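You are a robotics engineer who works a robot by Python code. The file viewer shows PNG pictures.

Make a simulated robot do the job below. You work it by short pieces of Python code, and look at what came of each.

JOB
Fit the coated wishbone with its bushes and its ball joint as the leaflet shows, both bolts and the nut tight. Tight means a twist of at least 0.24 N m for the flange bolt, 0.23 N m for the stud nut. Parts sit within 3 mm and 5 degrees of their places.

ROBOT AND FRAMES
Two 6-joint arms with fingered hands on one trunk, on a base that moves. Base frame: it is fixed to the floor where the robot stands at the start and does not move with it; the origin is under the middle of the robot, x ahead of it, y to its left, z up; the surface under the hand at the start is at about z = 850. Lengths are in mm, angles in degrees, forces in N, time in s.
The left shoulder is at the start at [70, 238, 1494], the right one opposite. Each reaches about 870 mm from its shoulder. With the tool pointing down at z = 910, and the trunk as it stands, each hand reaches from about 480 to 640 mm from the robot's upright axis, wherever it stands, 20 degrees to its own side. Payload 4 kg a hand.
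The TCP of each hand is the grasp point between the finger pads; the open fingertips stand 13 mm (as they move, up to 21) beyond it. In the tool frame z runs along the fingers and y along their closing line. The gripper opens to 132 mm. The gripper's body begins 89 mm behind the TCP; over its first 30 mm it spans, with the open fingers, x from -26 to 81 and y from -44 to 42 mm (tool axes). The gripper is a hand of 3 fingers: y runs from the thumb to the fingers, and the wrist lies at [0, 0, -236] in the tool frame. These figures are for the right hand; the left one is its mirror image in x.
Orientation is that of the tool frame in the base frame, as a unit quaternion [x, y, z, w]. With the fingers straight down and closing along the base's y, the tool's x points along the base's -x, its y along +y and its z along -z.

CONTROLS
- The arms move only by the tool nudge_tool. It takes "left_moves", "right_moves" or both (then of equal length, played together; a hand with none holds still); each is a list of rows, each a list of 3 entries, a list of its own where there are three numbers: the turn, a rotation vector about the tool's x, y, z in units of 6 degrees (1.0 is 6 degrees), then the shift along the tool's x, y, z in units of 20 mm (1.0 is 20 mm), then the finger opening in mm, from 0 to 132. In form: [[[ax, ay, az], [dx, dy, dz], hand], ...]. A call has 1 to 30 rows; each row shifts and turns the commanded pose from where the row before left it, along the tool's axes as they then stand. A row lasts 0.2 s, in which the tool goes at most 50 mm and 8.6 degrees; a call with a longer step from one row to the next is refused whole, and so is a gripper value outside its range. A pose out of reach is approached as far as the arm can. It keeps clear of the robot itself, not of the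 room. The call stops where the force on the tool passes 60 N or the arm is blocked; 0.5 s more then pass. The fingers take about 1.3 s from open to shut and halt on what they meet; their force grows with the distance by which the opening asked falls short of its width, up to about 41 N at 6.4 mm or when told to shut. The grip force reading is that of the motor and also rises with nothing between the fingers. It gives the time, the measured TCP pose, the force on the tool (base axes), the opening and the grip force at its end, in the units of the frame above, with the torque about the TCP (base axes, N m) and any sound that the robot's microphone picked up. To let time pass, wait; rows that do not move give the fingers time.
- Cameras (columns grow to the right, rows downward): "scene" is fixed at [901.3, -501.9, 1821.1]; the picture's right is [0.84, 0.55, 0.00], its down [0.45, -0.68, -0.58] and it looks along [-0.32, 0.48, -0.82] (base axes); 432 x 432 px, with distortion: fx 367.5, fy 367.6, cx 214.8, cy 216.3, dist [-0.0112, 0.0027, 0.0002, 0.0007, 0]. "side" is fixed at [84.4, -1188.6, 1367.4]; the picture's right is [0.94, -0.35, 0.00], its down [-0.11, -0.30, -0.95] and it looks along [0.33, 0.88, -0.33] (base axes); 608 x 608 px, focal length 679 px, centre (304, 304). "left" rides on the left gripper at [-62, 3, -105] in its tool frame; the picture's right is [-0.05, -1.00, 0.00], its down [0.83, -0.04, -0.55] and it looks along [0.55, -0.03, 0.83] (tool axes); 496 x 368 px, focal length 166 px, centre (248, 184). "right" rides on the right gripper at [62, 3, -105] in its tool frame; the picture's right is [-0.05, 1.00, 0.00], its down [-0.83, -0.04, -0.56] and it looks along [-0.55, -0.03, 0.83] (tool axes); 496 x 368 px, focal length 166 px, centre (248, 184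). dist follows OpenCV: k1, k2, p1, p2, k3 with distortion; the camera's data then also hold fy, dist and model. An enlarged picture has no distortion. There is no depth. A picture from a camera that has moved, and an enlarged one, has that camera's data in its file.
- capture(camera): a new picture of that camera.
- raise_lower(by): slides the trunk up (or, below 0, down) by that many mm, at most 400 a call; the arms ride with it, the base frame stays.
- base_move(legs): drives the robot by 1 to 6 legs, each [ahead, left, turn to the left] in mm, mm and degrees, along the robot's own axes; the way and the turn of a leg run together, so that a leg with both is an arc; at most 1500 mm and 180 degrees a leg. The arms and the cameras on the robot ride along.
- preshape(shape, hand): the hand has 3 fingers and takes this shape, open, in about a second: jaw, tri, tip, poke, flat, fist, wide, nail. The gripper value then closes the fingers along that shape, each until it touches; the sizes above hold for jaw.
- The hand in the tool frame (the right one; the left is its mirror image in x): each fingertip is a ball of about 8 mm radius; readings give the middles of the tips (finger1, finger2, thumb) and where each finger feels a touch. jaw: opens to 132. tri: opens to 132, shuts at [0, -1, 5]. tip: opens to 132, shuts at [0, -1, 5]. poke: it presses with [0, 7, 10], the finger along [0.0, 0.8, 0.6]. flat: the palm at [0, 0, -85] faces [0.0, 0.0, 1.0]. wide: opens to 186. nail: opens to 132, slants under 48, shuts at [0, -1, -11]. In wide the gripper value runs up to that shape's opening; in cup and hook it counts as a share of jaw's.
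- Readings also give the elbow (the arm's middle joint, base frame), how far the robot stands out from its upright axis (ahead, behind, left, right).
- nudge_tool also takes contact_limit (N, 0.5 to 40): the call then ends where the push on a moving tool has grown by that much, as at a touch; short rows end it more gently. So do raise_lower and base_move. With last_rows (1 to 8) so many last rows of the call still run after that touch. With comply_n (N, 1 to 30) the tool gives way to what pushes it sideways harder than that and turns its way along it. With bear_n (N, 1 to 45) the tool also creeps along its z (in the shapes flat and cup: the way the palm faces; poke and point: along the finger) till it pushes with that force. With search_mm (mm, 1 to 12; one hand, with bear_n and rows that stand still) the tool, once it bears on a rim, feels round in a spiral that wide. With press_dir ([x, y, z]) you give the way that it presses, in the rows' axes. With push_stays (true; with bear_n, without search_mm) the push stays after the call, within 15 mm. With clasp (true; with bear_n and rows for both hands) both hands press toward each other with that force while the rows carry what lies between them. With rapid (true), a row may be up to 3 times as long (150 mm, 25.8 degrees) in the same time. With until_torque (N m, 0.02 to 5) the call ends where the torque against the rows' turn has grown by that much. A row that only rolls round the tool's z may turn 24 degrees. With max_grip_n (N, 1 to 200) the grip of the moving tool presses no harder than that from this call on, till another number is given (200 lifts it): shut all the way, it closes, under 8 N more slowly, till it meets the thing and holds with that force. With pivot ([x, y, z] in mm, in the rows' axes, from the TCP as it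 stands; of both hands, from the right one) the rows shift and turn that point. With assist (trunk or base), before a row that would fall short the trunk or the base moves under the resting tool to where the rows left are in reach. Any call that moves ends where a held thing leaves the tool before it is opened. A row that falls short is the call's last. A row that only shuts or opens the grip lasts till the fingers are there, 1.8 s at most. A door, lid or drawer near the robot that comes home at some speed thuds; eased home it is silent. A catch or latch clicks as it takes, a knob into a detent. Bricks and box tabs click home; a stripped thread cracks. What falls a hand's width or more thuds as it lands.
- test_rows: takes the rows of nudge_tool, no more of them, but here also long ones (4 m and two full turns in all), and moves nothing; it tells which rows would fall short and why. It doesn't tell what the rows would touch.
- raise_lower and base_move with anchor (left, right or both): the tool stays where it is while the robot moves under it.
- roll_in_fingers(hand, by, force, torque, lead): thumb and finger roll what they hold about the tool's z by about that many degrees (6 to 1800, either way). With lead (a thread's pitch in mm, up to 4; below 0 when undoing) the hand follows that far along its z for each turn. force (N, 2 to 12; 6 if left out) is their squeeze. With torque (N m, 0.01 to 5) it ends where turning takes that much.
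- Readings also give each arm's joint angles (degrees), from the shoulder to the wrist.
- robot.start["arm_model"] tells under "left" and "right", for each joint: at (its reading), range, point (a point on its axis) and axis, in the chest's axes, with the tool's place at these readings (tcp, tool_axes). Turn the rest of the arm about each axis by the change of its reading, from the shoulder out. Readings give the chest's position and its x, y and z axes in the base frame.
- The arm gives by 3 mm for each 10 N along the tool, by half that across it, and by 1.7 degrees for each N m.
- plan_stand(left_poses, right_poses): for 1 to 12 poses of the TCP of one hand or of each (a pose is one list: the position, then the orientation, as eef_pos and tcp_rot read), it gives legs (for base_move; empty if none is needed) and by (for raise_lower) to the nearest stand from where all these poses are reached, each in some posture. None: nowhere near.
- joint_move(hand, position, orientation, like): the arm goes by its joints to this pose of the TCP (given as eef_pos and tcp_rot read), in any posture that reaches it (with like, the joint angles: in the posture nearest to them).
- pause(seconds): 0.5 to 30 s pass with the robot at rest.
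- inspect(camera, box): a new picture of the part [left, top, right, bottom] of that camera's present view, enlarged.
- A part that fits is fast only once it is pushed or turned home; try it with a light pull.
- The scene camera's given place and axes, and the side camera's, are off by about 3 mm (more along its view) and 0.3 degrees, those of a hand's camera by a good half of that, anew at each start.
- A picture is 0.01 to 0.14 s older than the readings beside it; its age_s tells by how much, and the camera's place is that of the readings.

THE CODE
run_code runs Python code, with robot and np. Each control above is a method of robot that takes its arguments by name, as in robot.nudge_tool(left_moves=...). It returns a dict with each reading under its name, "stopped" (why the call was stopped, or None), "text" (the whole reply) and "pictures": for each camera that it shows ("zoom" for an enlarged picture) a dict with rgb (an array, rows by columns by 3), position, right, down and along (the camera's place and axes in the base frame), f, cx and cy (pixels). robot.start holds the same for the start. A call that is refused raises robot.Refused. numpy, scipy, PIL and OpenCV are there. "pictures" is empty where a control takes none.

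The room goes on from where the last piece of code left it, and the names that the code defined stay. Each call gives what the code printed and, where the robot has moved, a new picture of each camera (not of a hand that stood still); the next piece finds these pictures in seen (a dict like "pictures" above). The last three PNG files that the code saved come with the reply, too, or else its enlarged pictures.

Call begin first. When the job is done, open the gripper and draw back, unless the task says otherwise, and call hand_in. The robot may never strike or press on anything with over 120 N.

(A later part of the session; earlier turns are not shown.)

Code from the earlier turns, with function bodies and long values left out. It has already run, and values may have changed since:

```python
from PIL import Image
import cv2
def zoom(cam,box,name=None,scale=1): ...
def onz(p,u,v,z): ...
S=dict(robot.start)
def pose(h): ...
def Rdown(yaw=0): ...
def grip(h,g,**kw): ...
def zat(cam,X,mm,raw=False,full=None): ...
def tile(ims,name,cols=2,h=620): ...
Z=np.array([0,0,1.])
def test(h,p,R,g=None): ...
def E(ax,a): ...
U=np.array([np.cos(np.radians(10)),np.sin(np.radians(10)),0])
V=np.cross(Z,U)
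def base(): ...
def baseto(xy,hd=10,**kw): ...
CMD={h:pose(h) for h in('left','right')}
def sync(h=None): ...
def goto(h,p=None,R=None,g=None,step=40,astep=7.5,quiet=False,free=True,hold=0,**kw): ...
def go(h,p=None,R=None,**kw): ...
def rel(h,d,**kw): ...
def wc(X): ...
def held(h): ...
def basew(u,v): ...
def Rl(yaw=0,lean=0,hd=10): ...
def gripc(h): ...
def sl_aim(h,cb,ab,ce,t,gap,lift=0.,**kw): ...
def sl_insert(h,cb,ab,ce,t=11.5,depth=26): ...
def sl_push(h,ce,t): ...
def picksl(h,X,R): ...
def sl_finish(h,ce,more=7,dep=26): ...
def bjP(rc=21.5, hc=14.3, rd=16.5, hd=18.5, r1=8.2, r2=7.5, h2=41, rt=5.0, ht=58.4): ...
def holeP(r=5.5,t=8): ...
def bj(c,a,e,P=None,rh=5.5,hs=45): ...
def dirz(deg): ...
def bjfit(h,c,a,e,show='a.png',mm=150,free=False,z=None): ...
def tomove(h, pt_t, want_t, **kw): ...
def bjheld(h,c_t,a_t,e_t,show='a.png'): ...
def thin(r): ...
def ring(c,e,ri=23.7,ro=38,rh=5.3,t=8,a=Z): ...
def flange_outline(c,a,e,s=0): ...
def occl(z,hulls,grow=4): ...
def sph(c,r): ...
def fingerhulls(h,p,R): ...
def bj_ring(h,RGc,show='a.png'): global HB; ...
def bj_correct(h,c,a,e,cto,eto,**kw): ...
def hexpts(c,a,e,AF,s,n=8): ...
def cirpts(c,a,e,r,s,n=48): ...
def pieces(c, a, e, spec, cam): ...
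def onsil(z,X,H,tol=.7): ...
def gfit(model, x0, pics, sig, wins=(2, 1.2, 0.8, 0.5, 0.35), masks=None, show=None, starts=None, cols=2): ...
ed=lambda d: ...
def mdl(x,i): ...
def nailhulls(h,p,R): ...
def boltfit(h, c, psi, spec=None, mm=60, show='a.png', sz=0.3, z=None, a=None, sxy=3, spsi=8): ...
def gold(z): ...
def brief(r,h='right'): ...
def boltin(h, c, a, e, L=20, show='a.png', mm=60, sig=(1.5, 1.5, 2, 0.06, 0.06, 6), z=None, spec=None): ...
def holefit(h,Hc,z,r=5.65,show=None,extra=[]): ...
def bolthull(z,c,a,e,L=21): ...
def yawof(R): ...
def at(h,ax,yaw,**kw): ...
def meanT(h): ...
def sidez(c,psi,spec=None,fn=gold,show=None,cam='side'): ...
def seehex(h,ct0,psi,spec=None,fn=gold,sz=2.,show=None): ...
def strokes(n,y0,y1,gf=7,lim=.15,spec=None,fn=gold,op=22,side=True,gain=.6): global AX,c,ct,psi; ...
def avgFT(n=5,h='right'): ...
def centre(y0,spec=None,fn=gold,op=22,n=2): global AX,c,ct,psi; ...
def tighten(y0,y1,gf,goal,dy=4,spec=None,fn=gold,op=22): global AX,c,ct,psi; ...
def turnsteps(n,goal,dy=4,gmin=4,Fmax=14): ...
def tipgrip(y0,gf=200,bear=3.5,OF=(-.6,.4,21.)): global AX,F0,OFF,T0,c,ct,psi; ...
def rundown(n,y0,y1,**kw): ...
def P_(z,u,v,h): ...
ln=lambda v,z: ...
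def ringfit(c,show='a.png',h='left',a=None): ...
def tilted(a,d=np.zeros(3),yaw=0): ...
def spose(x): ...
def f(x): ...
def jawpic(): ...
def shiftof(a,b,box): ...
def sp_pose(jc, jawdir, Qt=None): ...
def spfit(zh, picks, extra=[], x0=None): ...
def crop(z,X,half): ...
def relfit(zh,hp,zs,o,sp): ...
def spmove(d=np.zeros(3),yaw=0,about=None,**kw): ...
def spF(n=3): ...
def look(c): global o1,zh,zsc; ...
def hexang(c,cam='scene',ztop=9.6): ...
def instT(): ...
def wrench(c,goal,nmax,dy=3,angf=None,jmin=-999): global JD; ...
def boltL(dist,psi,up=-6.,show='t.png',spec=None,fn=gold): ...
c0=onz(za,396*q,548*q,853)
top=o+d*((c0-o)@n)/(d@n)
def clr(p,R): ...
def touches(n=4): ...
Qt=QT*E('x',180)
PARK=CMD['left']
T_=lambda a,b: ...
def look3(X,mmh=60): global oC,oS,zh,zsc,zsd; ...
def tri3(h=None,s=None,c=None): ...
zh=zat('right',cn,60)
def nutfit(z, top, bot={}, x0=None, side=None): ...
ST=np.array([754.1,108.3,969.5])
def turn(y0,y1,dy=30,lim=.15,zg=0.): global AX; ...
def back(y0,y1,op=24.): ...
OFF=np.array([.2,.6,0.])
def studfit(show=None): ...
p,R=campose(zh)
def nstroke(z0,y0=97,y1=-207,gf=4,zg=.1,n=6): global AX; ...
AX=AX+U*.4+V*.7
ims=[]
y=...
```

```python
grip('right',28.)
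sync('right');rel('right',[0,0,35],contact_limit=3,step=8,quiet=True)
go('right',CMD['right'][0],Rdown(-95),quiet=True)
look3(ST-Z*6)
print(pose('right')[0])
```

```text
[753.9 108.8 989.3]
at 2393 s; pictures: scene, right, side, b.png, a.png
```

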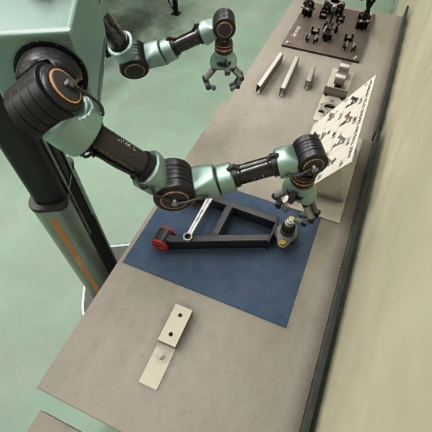

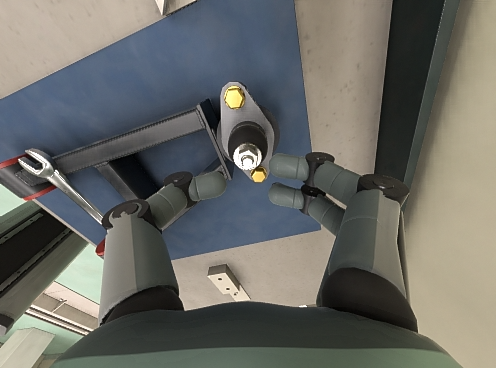

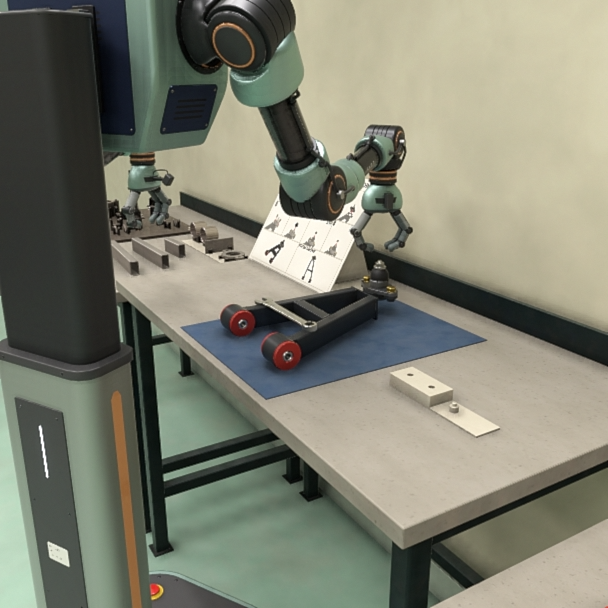

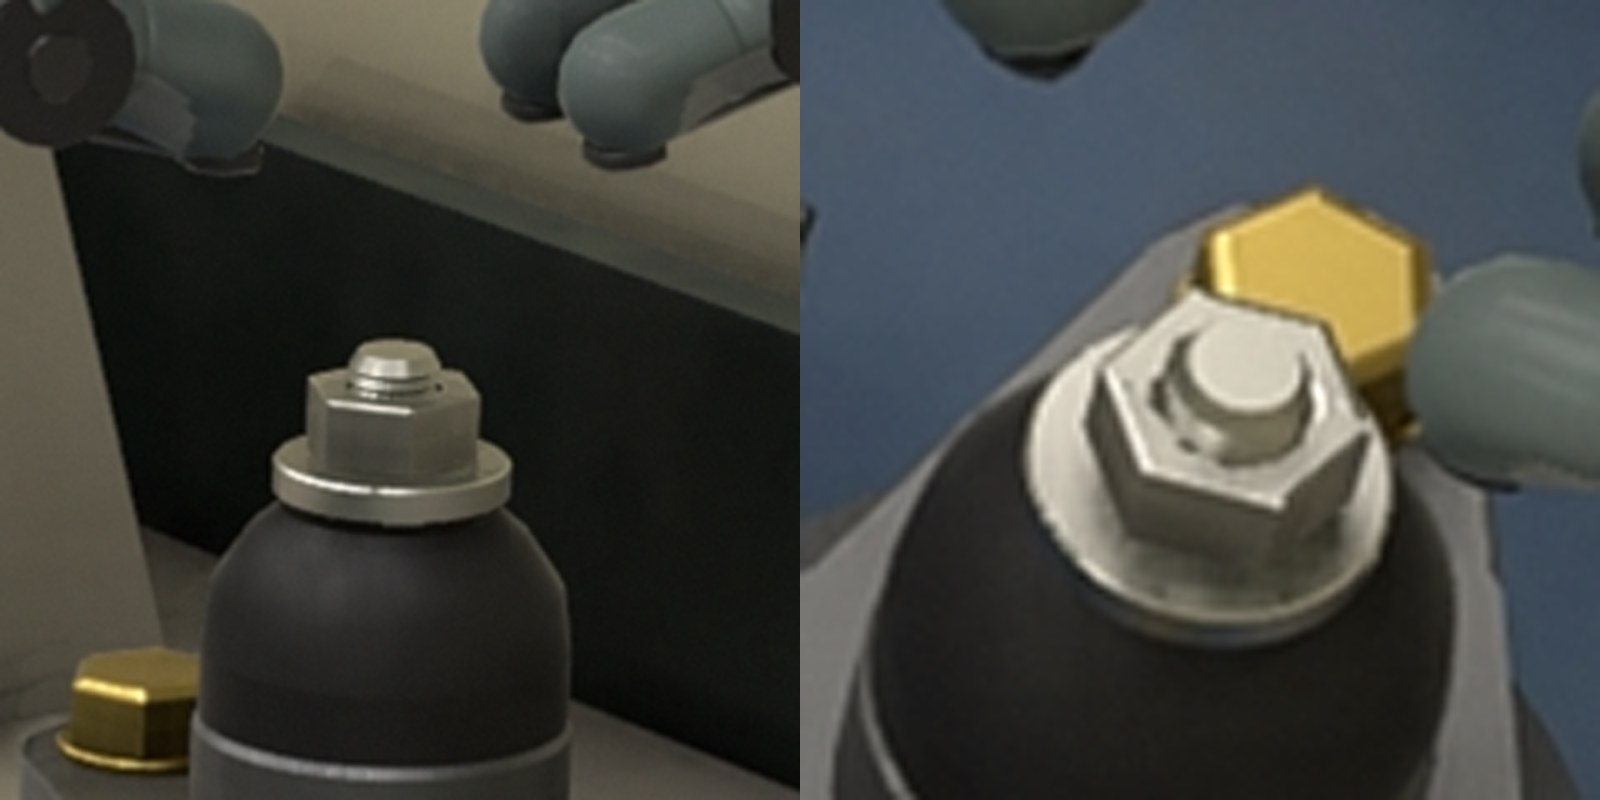

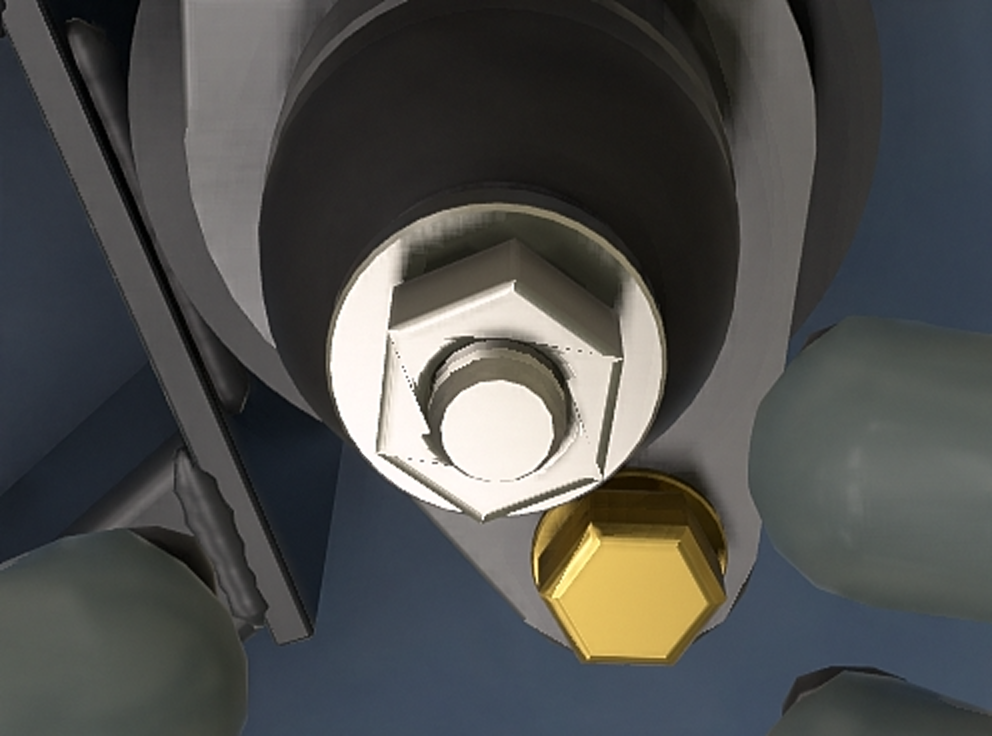

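```python
Cn=np.array([onz(zh,u/2,v/2,965.5) for u,v in [(514,281),(622,359),(602,479),(485,520),(378,454),(388,334)]])
cn=Cn.mean(0);w_=(Cn[:,0]-cn[0])+1j*(Cn[:,1]-cn[1]);ac=np.degrees(np.angle((w_**6).sum()))/6
print(cn,np.abs(w_).round(2),'corner dir',ac%60)
print('nut top',tri3(h=(498,405),s=(393,388),c=(1234,398)),tri3(s=(393,388),c=(1234,398)))
b,hd=base();pk_=b+E('z',hd).apply([640,-230,0]);pk_[2]=1020
go('right',CMD['right'][0]+Z*8,quiet=True)
go('right',pk_,Rl(-70,15,hd),g=26.)
baseto(base()[0],10);basew(-265,-250)
print(pose('left')[0],pose('right')[0])
```

```text
[755.02 106.07 965.5 ] [9.8  9.69 9.77 9.5  9.72 9.73] corner dir 15.732893269710567
nut top [754.69 107.74 965.78] [754.93 110.43 963.92]
right t 2396.4 p [ 806.   141.1 1021.2] z [ 0.2   0.16 -0.97] y [0.48 0.84 0.24] F [-0.5, 0.8, -0.6] T [0.0, -0.01, 0.04] gap 26.2 gf 0.1 stop None
   err [ 1.16 -0.23  1.2 ] 0.14
base [167.2, -89.4, 9.9] None [167.4, -88.3, 1424.6]
base [215.8, -299.6, 10.0] None [216.9, -301.2, 1426.6]
[ 605.2  108.3 1008.7] [ 885.8 -416.4 1020.3]
at 2401 s; pictures: scene, right, left, side
```

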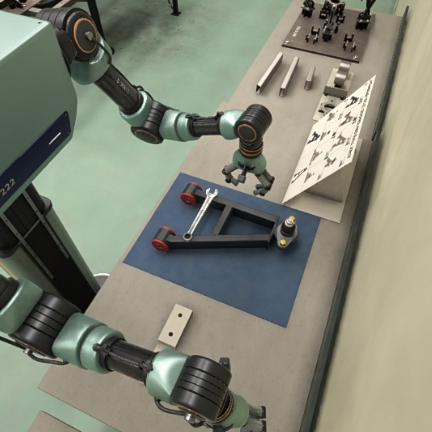

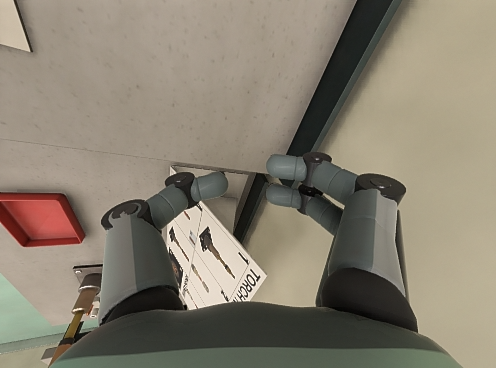

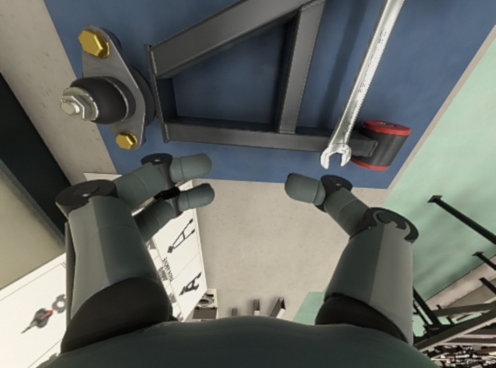

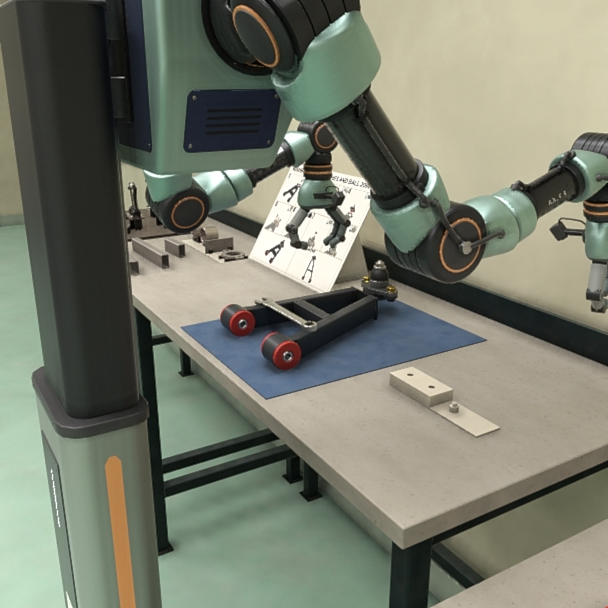

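```python
NC=np.array([754.5,107.3,962.3])
go('left',PARK[0]+Z*50,PARK[1],g=30.,quiet=True)
for m in (16,-10,-30,-45,-55):
    p,R=sp_pose(NC,m,Qt);print(m,wc(p).round(0),test('left',p,R),clr(p,R).min())
r=go('left',np.r_[PARK[0][:2]-V[:2]*0,894.8],PARK[1],contact_limit=2.5,step=8)
p,R=pose('left')
zh=zat('left',p+R.apply([60,0,-12]),200)
Image.fromarray(cv2.resize(zh['rgb'].astype(np.uint8),None,fx=620/368*1.5,fy=620/368*1.5,interpolation=cv2.INTER_CUBIC)).save('a.png')
```

```text
Traceback (most recent call last):
  File "code263", line 4, in <module>
    p,R=sp_pose(NC,m,Qt);print(m,wc(p).round(0),test('left',p,R),clr(p,R).min())
                                                                 ~~~^^^^^
  File "code194", line 8, in clr
    e=top-c0;L=np.linalg.norm(e);e/=L;w=-n if n@V<0 else n
                                              ~^~
numpy._core._exceptions._UFuncNoLoopError: ufunc 'matmul' did not contain a loop with signature matching types (dtype('<U3'), dtype('float64')) -> None
at 2402 s; pictures: scene, left, side
```

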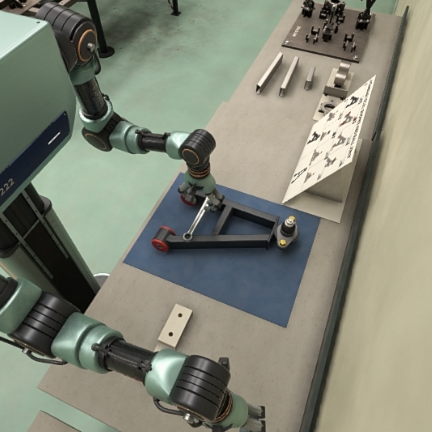

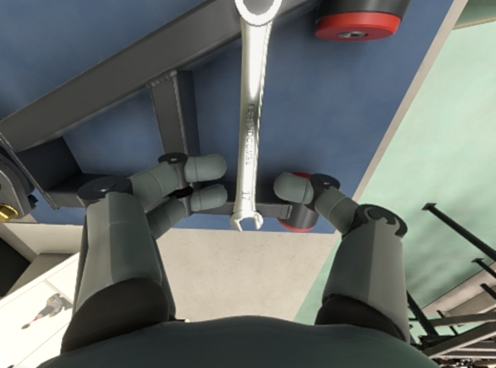

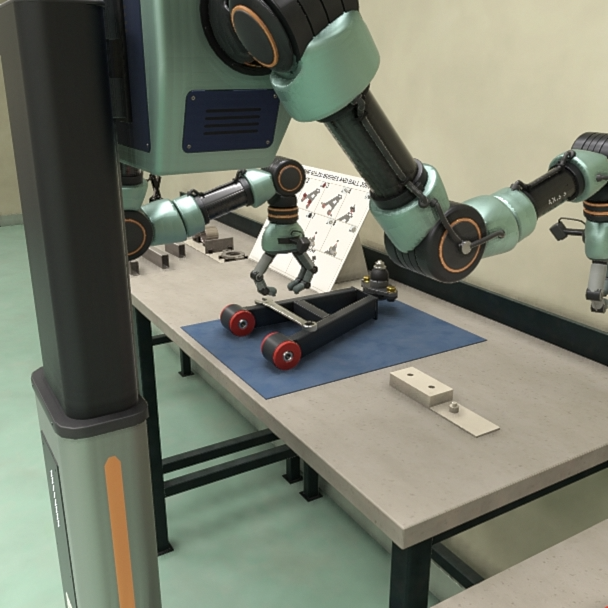

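```python
n=-V.copy();print(c0,top)
for m in (16,-10,-30,-45,-55):
    p,R=sp_pose(NC,m,Qt);print(m,wc(p).round(0),test('left',p,R),clr(p,R).min())
r=go('left',np.r_[PARK[0][:2],894.8],PARK[1],contact_limit=2.5,step=8)
p,R=pose('left')
zh=zat('left',p+R.apply([60,0,-12]),200)
Image.fromarray(cv2.resize(zh['rgb'].astype(np.uint8),None,fx=620/368*1.5,fy=620/368*1.5,interpolation=cv2.INTER_CUBIC)).save('a.png')
```

```text
[683.74 239.06 853.  ] [ 833.55  263.85 1111.93]
16 [251.  71.  68.] (True, 'every row is in reach') 120.0
-10 [264. 107.  68.] (True, 'every row is in reach') 80.0
-30 [284. 129.  68.] (True, 'every row is in reach') 52.0
-45 [303. 141.  68.] (True, 'every row is in reach') 39.0
-55 [317. 145.  68.] (False, 'left hand would fall short: row 23 (row 23: joint 6 at its end (1 is at the shoulder); short by 11.0 mm and 6.0 degrees; the last pose is in reach with the trunk moved by -50.0 mm; with assist the robot looks for a place from which the rows are in reach)') 37.0
left t 2404.9 p [504.2  28.3 894.8] z [-0.  0. -1.] y [ 0.99  0.17 -0.  ] F [0.0, -0.2, 1.0] T [-0.02, 0.01, 0.01] gap 29.8 gf 0.0 stop None
   err [0.44 0.38 0.  ] 0.24
at 2405 s; pictures: scene, left, side, a.png
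```

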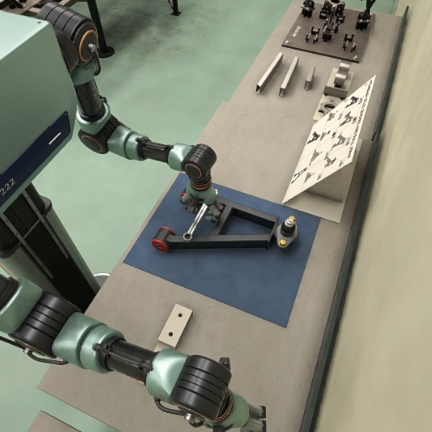

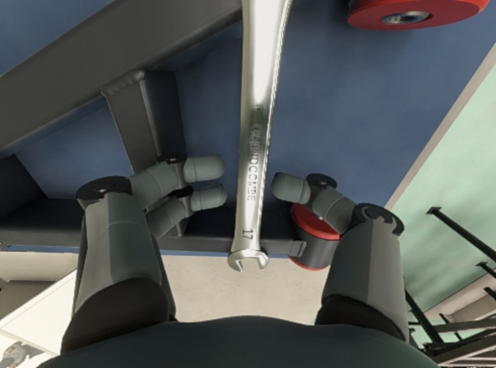

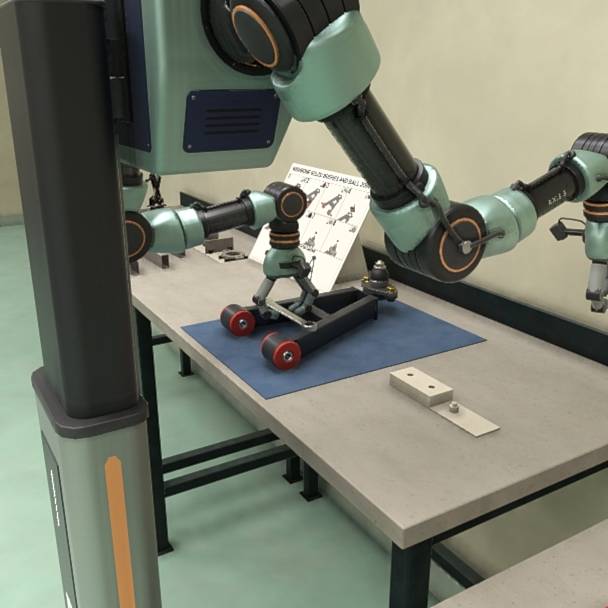

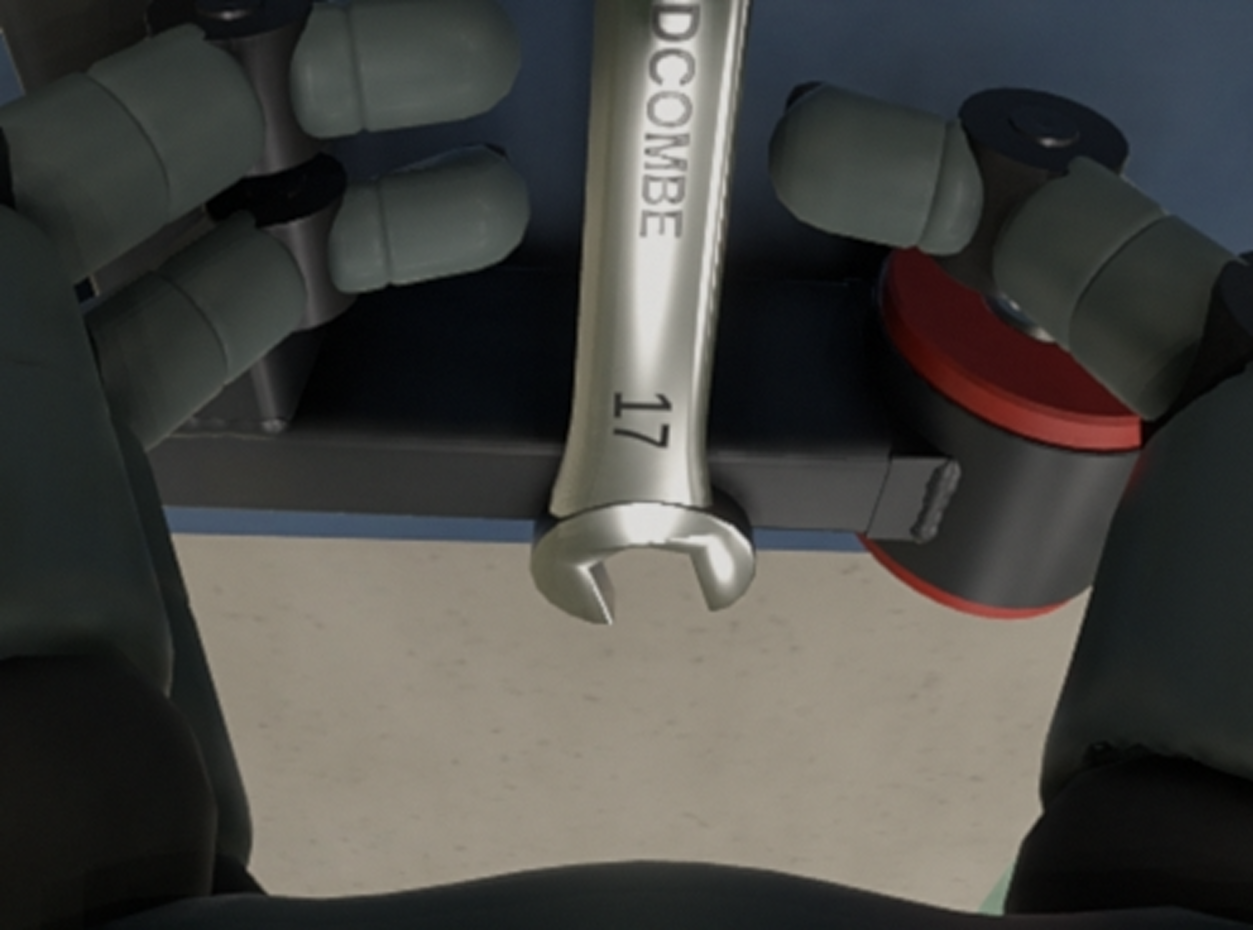

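```python
goto('left',CMD['left'][0]-U*1.2,quiet=True,free=False)
r=grip('left',0.,max_grip_n=4);touches(4)
```

```text
touch [[-11.5, 7.1, -11.0], [12.1, 7.0, -11.2], [0.1, -10.1, -11.8]] tips [[-12.6, 13.6, -10.5], [12.2, 14.6, -10.8], [-1.0, -17.6, -12.0]] F [-0.43, -0.34, 0.31] gap 14.0 [501.9  28.5 895.1]
at 2409 s; pictures: scene, left, side
```

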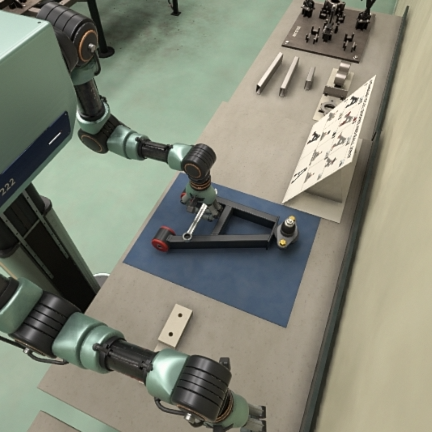

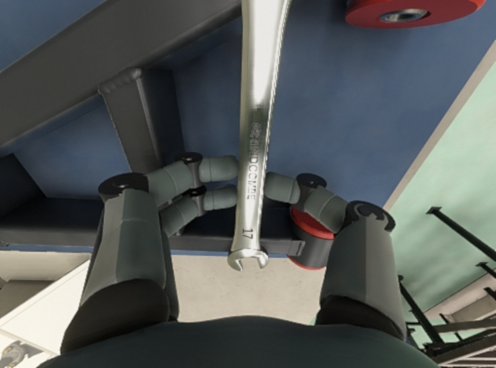

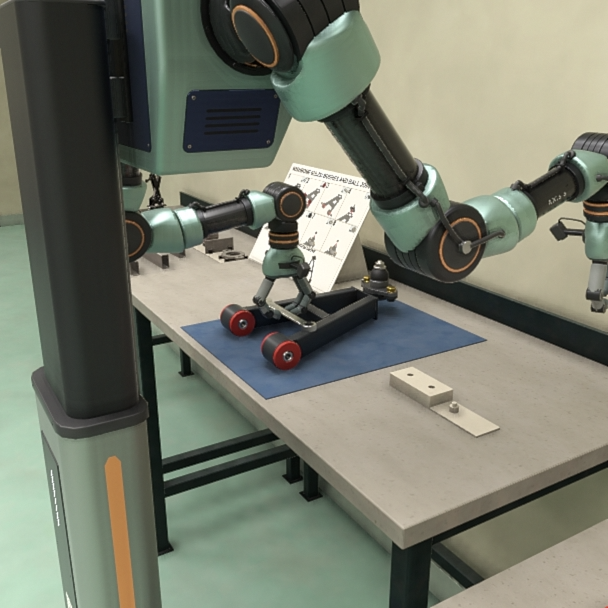

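```python
PARK=CMD['left']
r=grip('left',0.,max_grip_n=10);tG=S['clock']
r=goto('left',CMD['left'][0]+Z*55,step=12,quiet=True);brief(r,'left')
p,R=pose('left')
zh=zat('left',p+R.apply([60,0,-12]),200)
Image.fromarray(cv2.resize(zh['rgb'].astype(np.uint8),None,fx=620/368*1.5,fy=620/368*1.5,interpolation=cv2.INTER_CUBIC)).save('a.png')
zsc=zat('scene',p,260);zsd=zat('side',p,260)
Image.fromarray(np.hstack([cv2.resize(z_['rgb'].astype(np.uint8),(864,864),interpolation=cv2.INTER_CUBIC) for z_ in (zsc,zsd)])).save('b.png')
```

```text
left_finger_gap: 12.0 | left_grip_force: 9.9 | left_fingertips: [[-11.5, 12.6, -11.3], [12.5, 13.5, -10.3], [0.7, -16.9, -11.8]] | left_touch: [[-11.8, 7.3, -11.5], [12.3, 6.5, -11.3], [-0.6, -10.0, -12.5]] | left joints allow a turn about the tool's z of: [170.0, -160.0]
at 2411 s; pictures: scene, left, side, a.png, b.png
```

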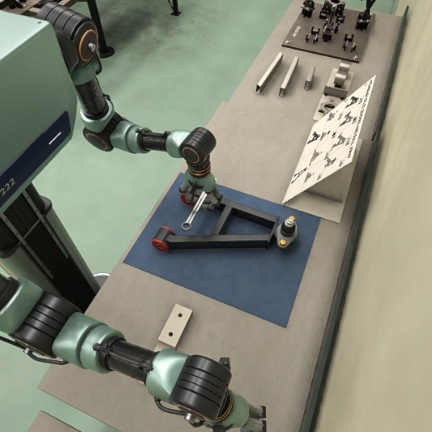

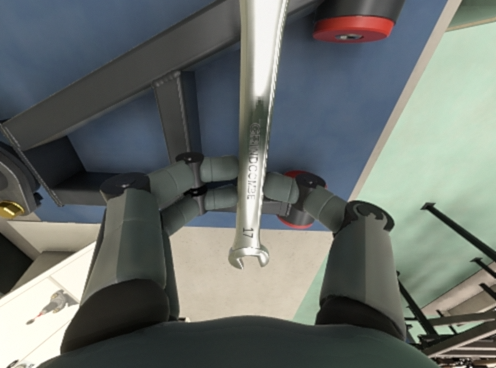

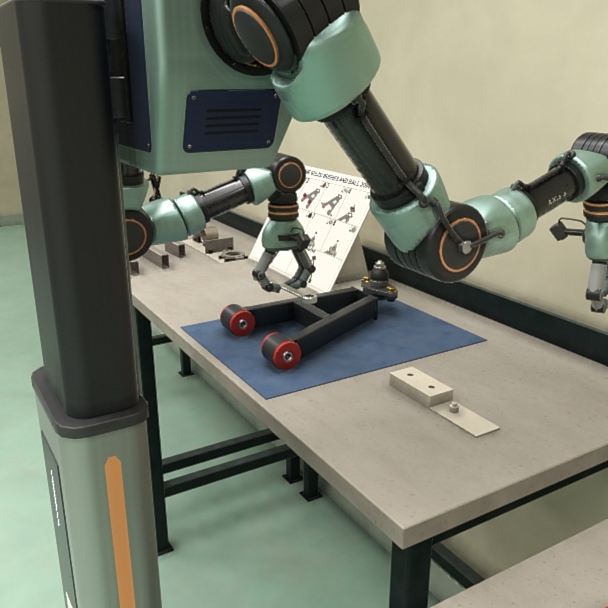

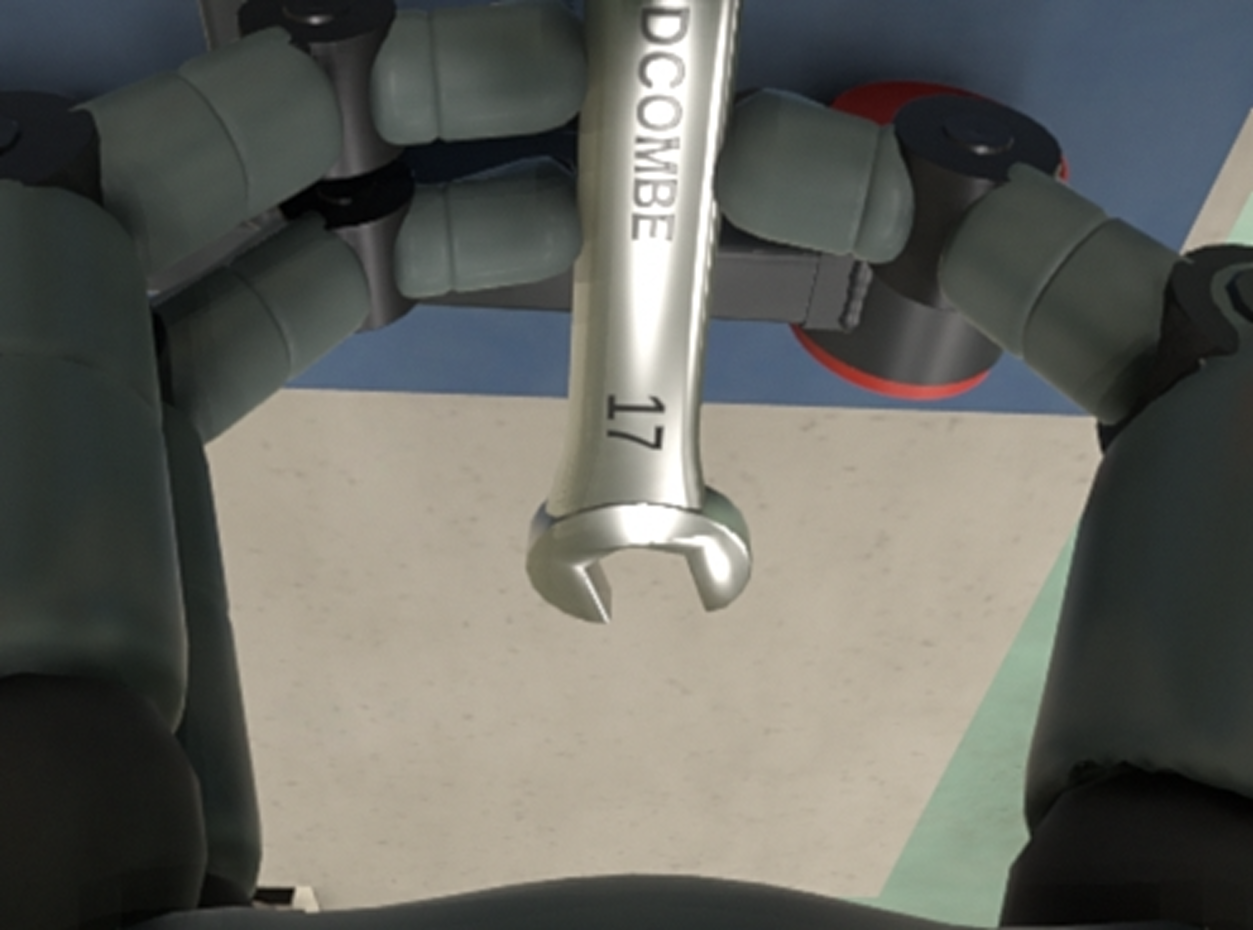

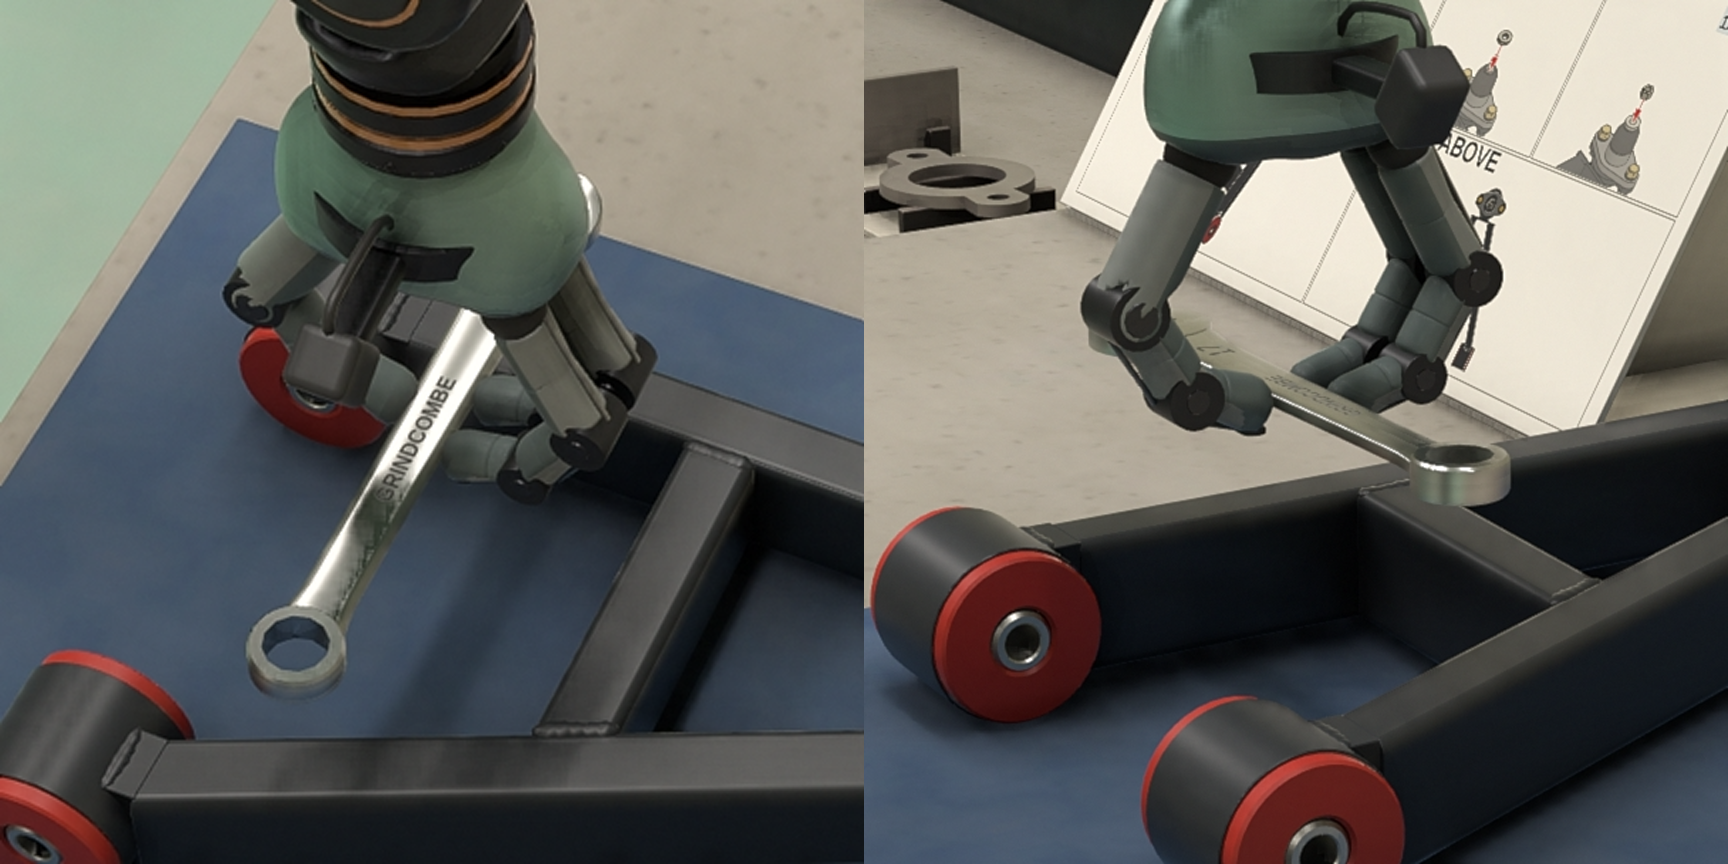

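```python
pk=[(n_,u/1.5,v/1.5) for n_,u,v in [('Ltip',607,623),('Rtip',710,611),('Lin',586,567),('Rin',692,548),('apex',636,545)]]
cT,QT=spfit(zh,pk,extra=[(zsc,.5,[('ring',295,644),('Ltip',582,173)]),(zsd,608/864,[('ring',596,457)])])
JT=cT+QT.apply([185.3,2.9,0])+[0,0,-.5];Qt=QT*E('x',180);print(cT,JT,Qt.as_euler('xyz',degrees=True))
JD=14.7;NC=np.array([754.5,107.3,963.])
p,R=sp_pose(NC-ed(JD)*60,JD,Qt);go('left',p+Z*3,R,quiet=True)
p,R=sp_pose(NC-ed(JD)*31,JD,Qt)
r=go('left',p,R,quiet=True,contact_limit=2.5,step=10,hold=1);brief(r,'left')
def lookN():
    global zh,zsd,zsc,oS,oC
    X=NC-ed(JD)*10
    zh=zat('left',X,80);zsd=zat('side',X,60);zsc=zat('scene',X,60)
    a,oS=crop(zsd,X,130);b,oC=crop(zsc,X,80)
    Image.fromarray(np.hstack([a,b])).save('b.png')
    Image.fromarray(cv2.resize(zh['rgb'].astype(np.uint8),None,fx=2,fy=2,interpolation=cv2.INTER_CUBIC)).save('a.png')
lookN()
```

```text
roll,pitch,yaw [-1.1 -1.1 -0.6] [-1.5 -1.2 -0.3  2.4  2.6 -0.  -1.8  0.8  0.4] res 2.1
[-100.02   -1.71  -13.66] [ 85.21  -6.37 -10.66] [-1.05 -1.06 -0.54]
left_finger_gap: 12.0 | left_grip_force: 10.1 | left_fingertips: [[-11.5, 12.6, -11.3], [12.5, 13.5, -10.3], [0.7, -16.9, -11.8]] | left_touch: [[-11.5, 7.6, -11.2], [11.8, 7.1, -10.1], [0.2, -10.1, -11.6]] | left joints allow a turn about the tool's z of: [70.0, -270.0]
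at 2416 s; pictures: scene, left, side, b.png, a.png
```

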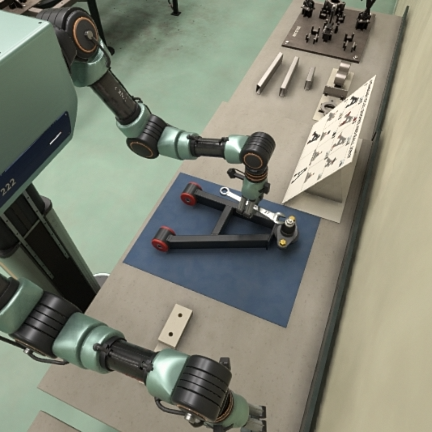

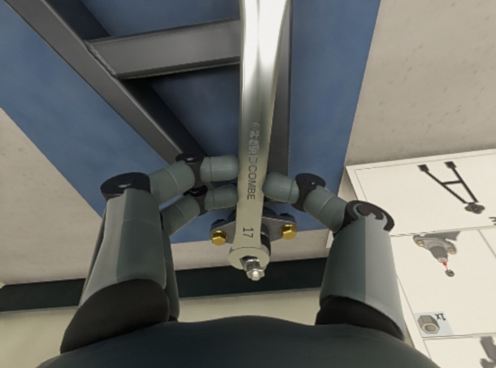

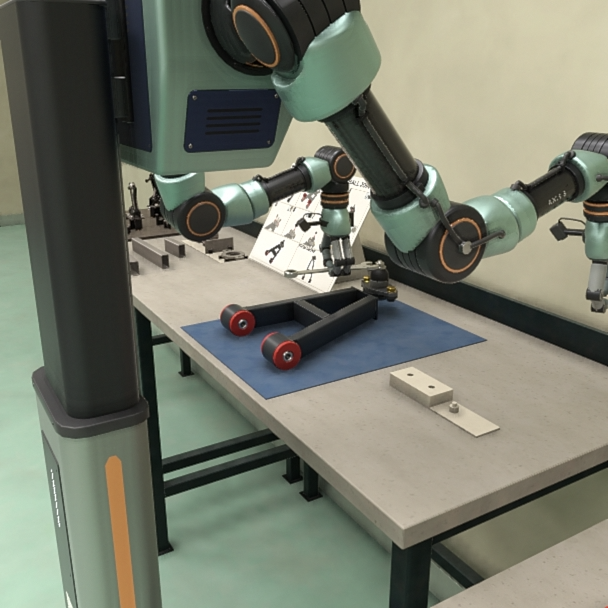

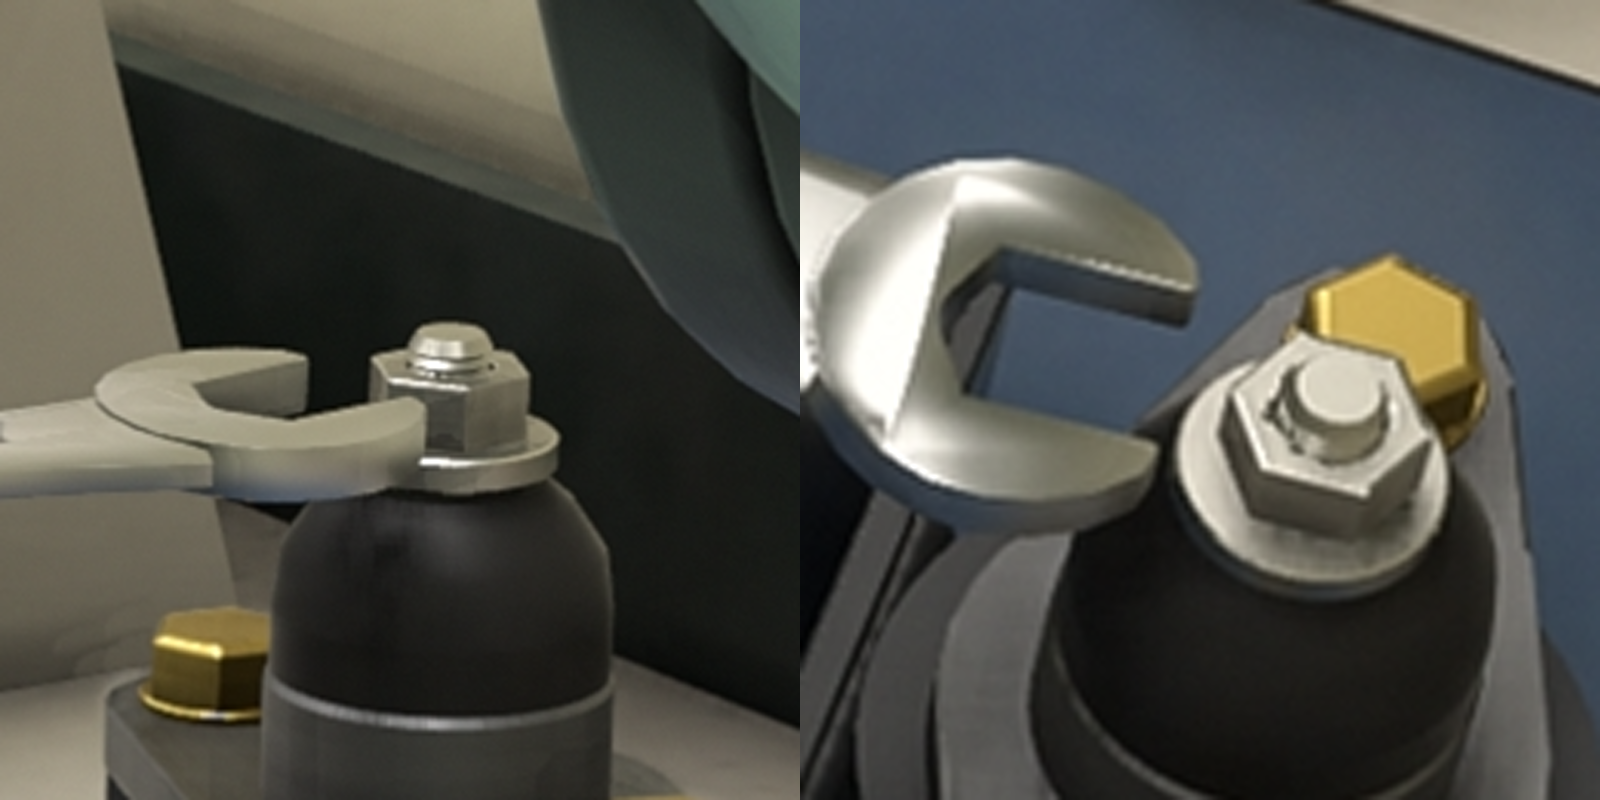

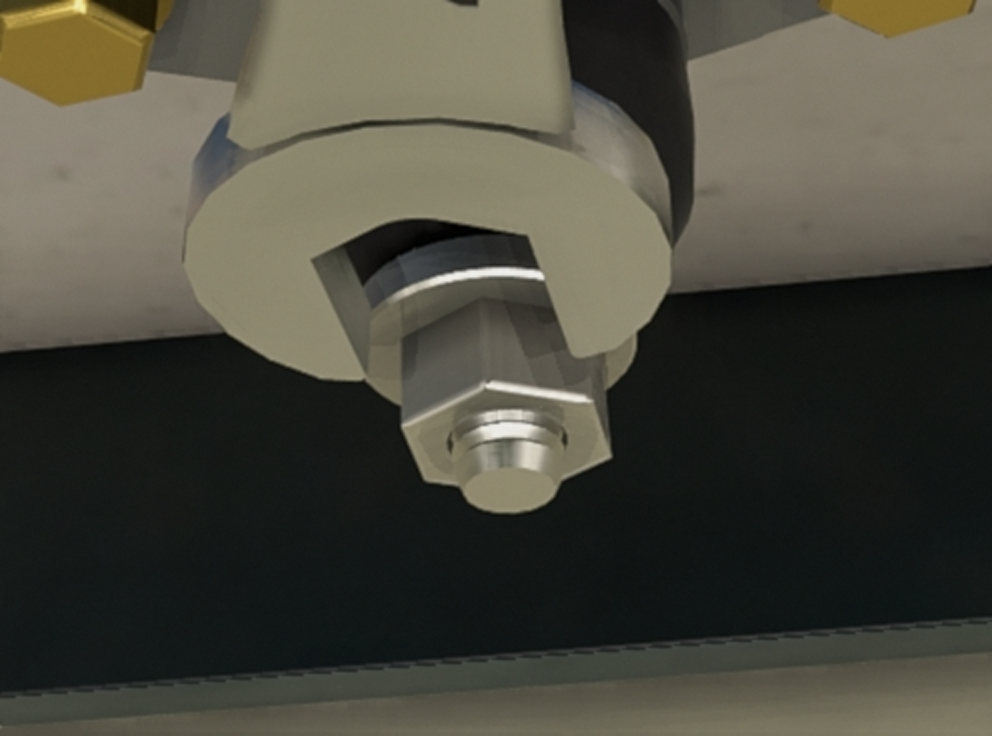

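```python
PP={'Ltip':dict(h=(362,379),s=(422,400),c=(1156,443)),'Rtip':dict(h=(577,357),s=(306,358),c=(1195,289)),'Rin':dict(h=(528,236),s=(193,385),c=(1000,251)),'Lin':dict(h=(312,260),c=(959,395)),'top':dict(h=(508,441),s=(449,369),c=(1331,413))}
for ks in ('hc','sc','hsc'):
    P={n_:tri3(**{k_:v[k_] for k_ in ks if k_ in v}) for n_,v in PP.items() if ks=='hc' or 's' in v}
    dj=P['Rtip']-P['Rin']+(P['Ltip']-P['Lin'] if 'Lin' in P else 0);ang=np.degrees(np.arctan2(dj[1],dj[0]))
    m=(P['Ltip']+P['Rtip'])/2;d=P['top']-m
    print(ks,'mouth',round(ang,1),'top from tips: ahead,left,up',round(d@ed(ang),1),round(d@ed(ang+90),1),round(d[2],1),'from Rin',((P['top']-P['Rin'])@ed(ang)).round(1),((P['top']-P['Rin'])@ed(ang+90)).round(1),'roll',(P['Rtip'][2]-P['Ltip'][2]).round(1))
```

```text
hc mouth 16.3 top from tips: ahead,left,up 15.2 0.0 -1.4 from Rin 33.5 -8.7 roll 0.4
sc mouth 18.8 top from tips: ahead,left,up 14.9 -0.1 -1.6 from Rin 33.2 -9.7 roll 0.5
hsc mouth 17.9 top from tips: ahead,left,up 14.8 -0.1 -1.4 from Rin 33.2 -9.5 roll 0.8
at 2416 s; pictures: none, as the robot has not moved
```

```python
spmove(-Z*.6,yaw=-.7);JD=15.8
FL0,TL0=avgFT(5,'left');print(FL0,TL0)
p0_=pose('left')[0]
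r=spmove(ed(16.)*28.2,contact_limit=2.2,step=3);brief(r,'left')
print('went',((pose('left')[0]-p0_)@ed(JD)).round(1));spF(2);lookN();print(S['clock']-tG)
```

```text
[ 0.15  0.02 -1.16] [0.   0.01 0.01]
left_finger_gap: 12.0 | left_grip_force: 9.8 | left_fingertips: [[-11.5, 12.6, -11.3], [12.5, 13.5, -10.3], [0.7, -16.9, -11.8]] | left_touch: [[-12.0, 7.0, -10.6], [12.1, 7.4, -10.3], [-0.2, -9.7, -11.9]] | left joints allow a turn about the tool's z of: [70.0, -270.0] | stopped in row 10 (left hand): the force on the tool changed by as much as was asked; the commanded pose now lies on the row's line, as far along as the tool got
went 27.3
t 2422 F ahead -1.58 left -0.09 up -0.01 Tz@tcp -0.026 Tz@bolt 0.012 gap 12.0
13.0
at 2422 s; pictures: scene, left, side, b.png, a.png
```

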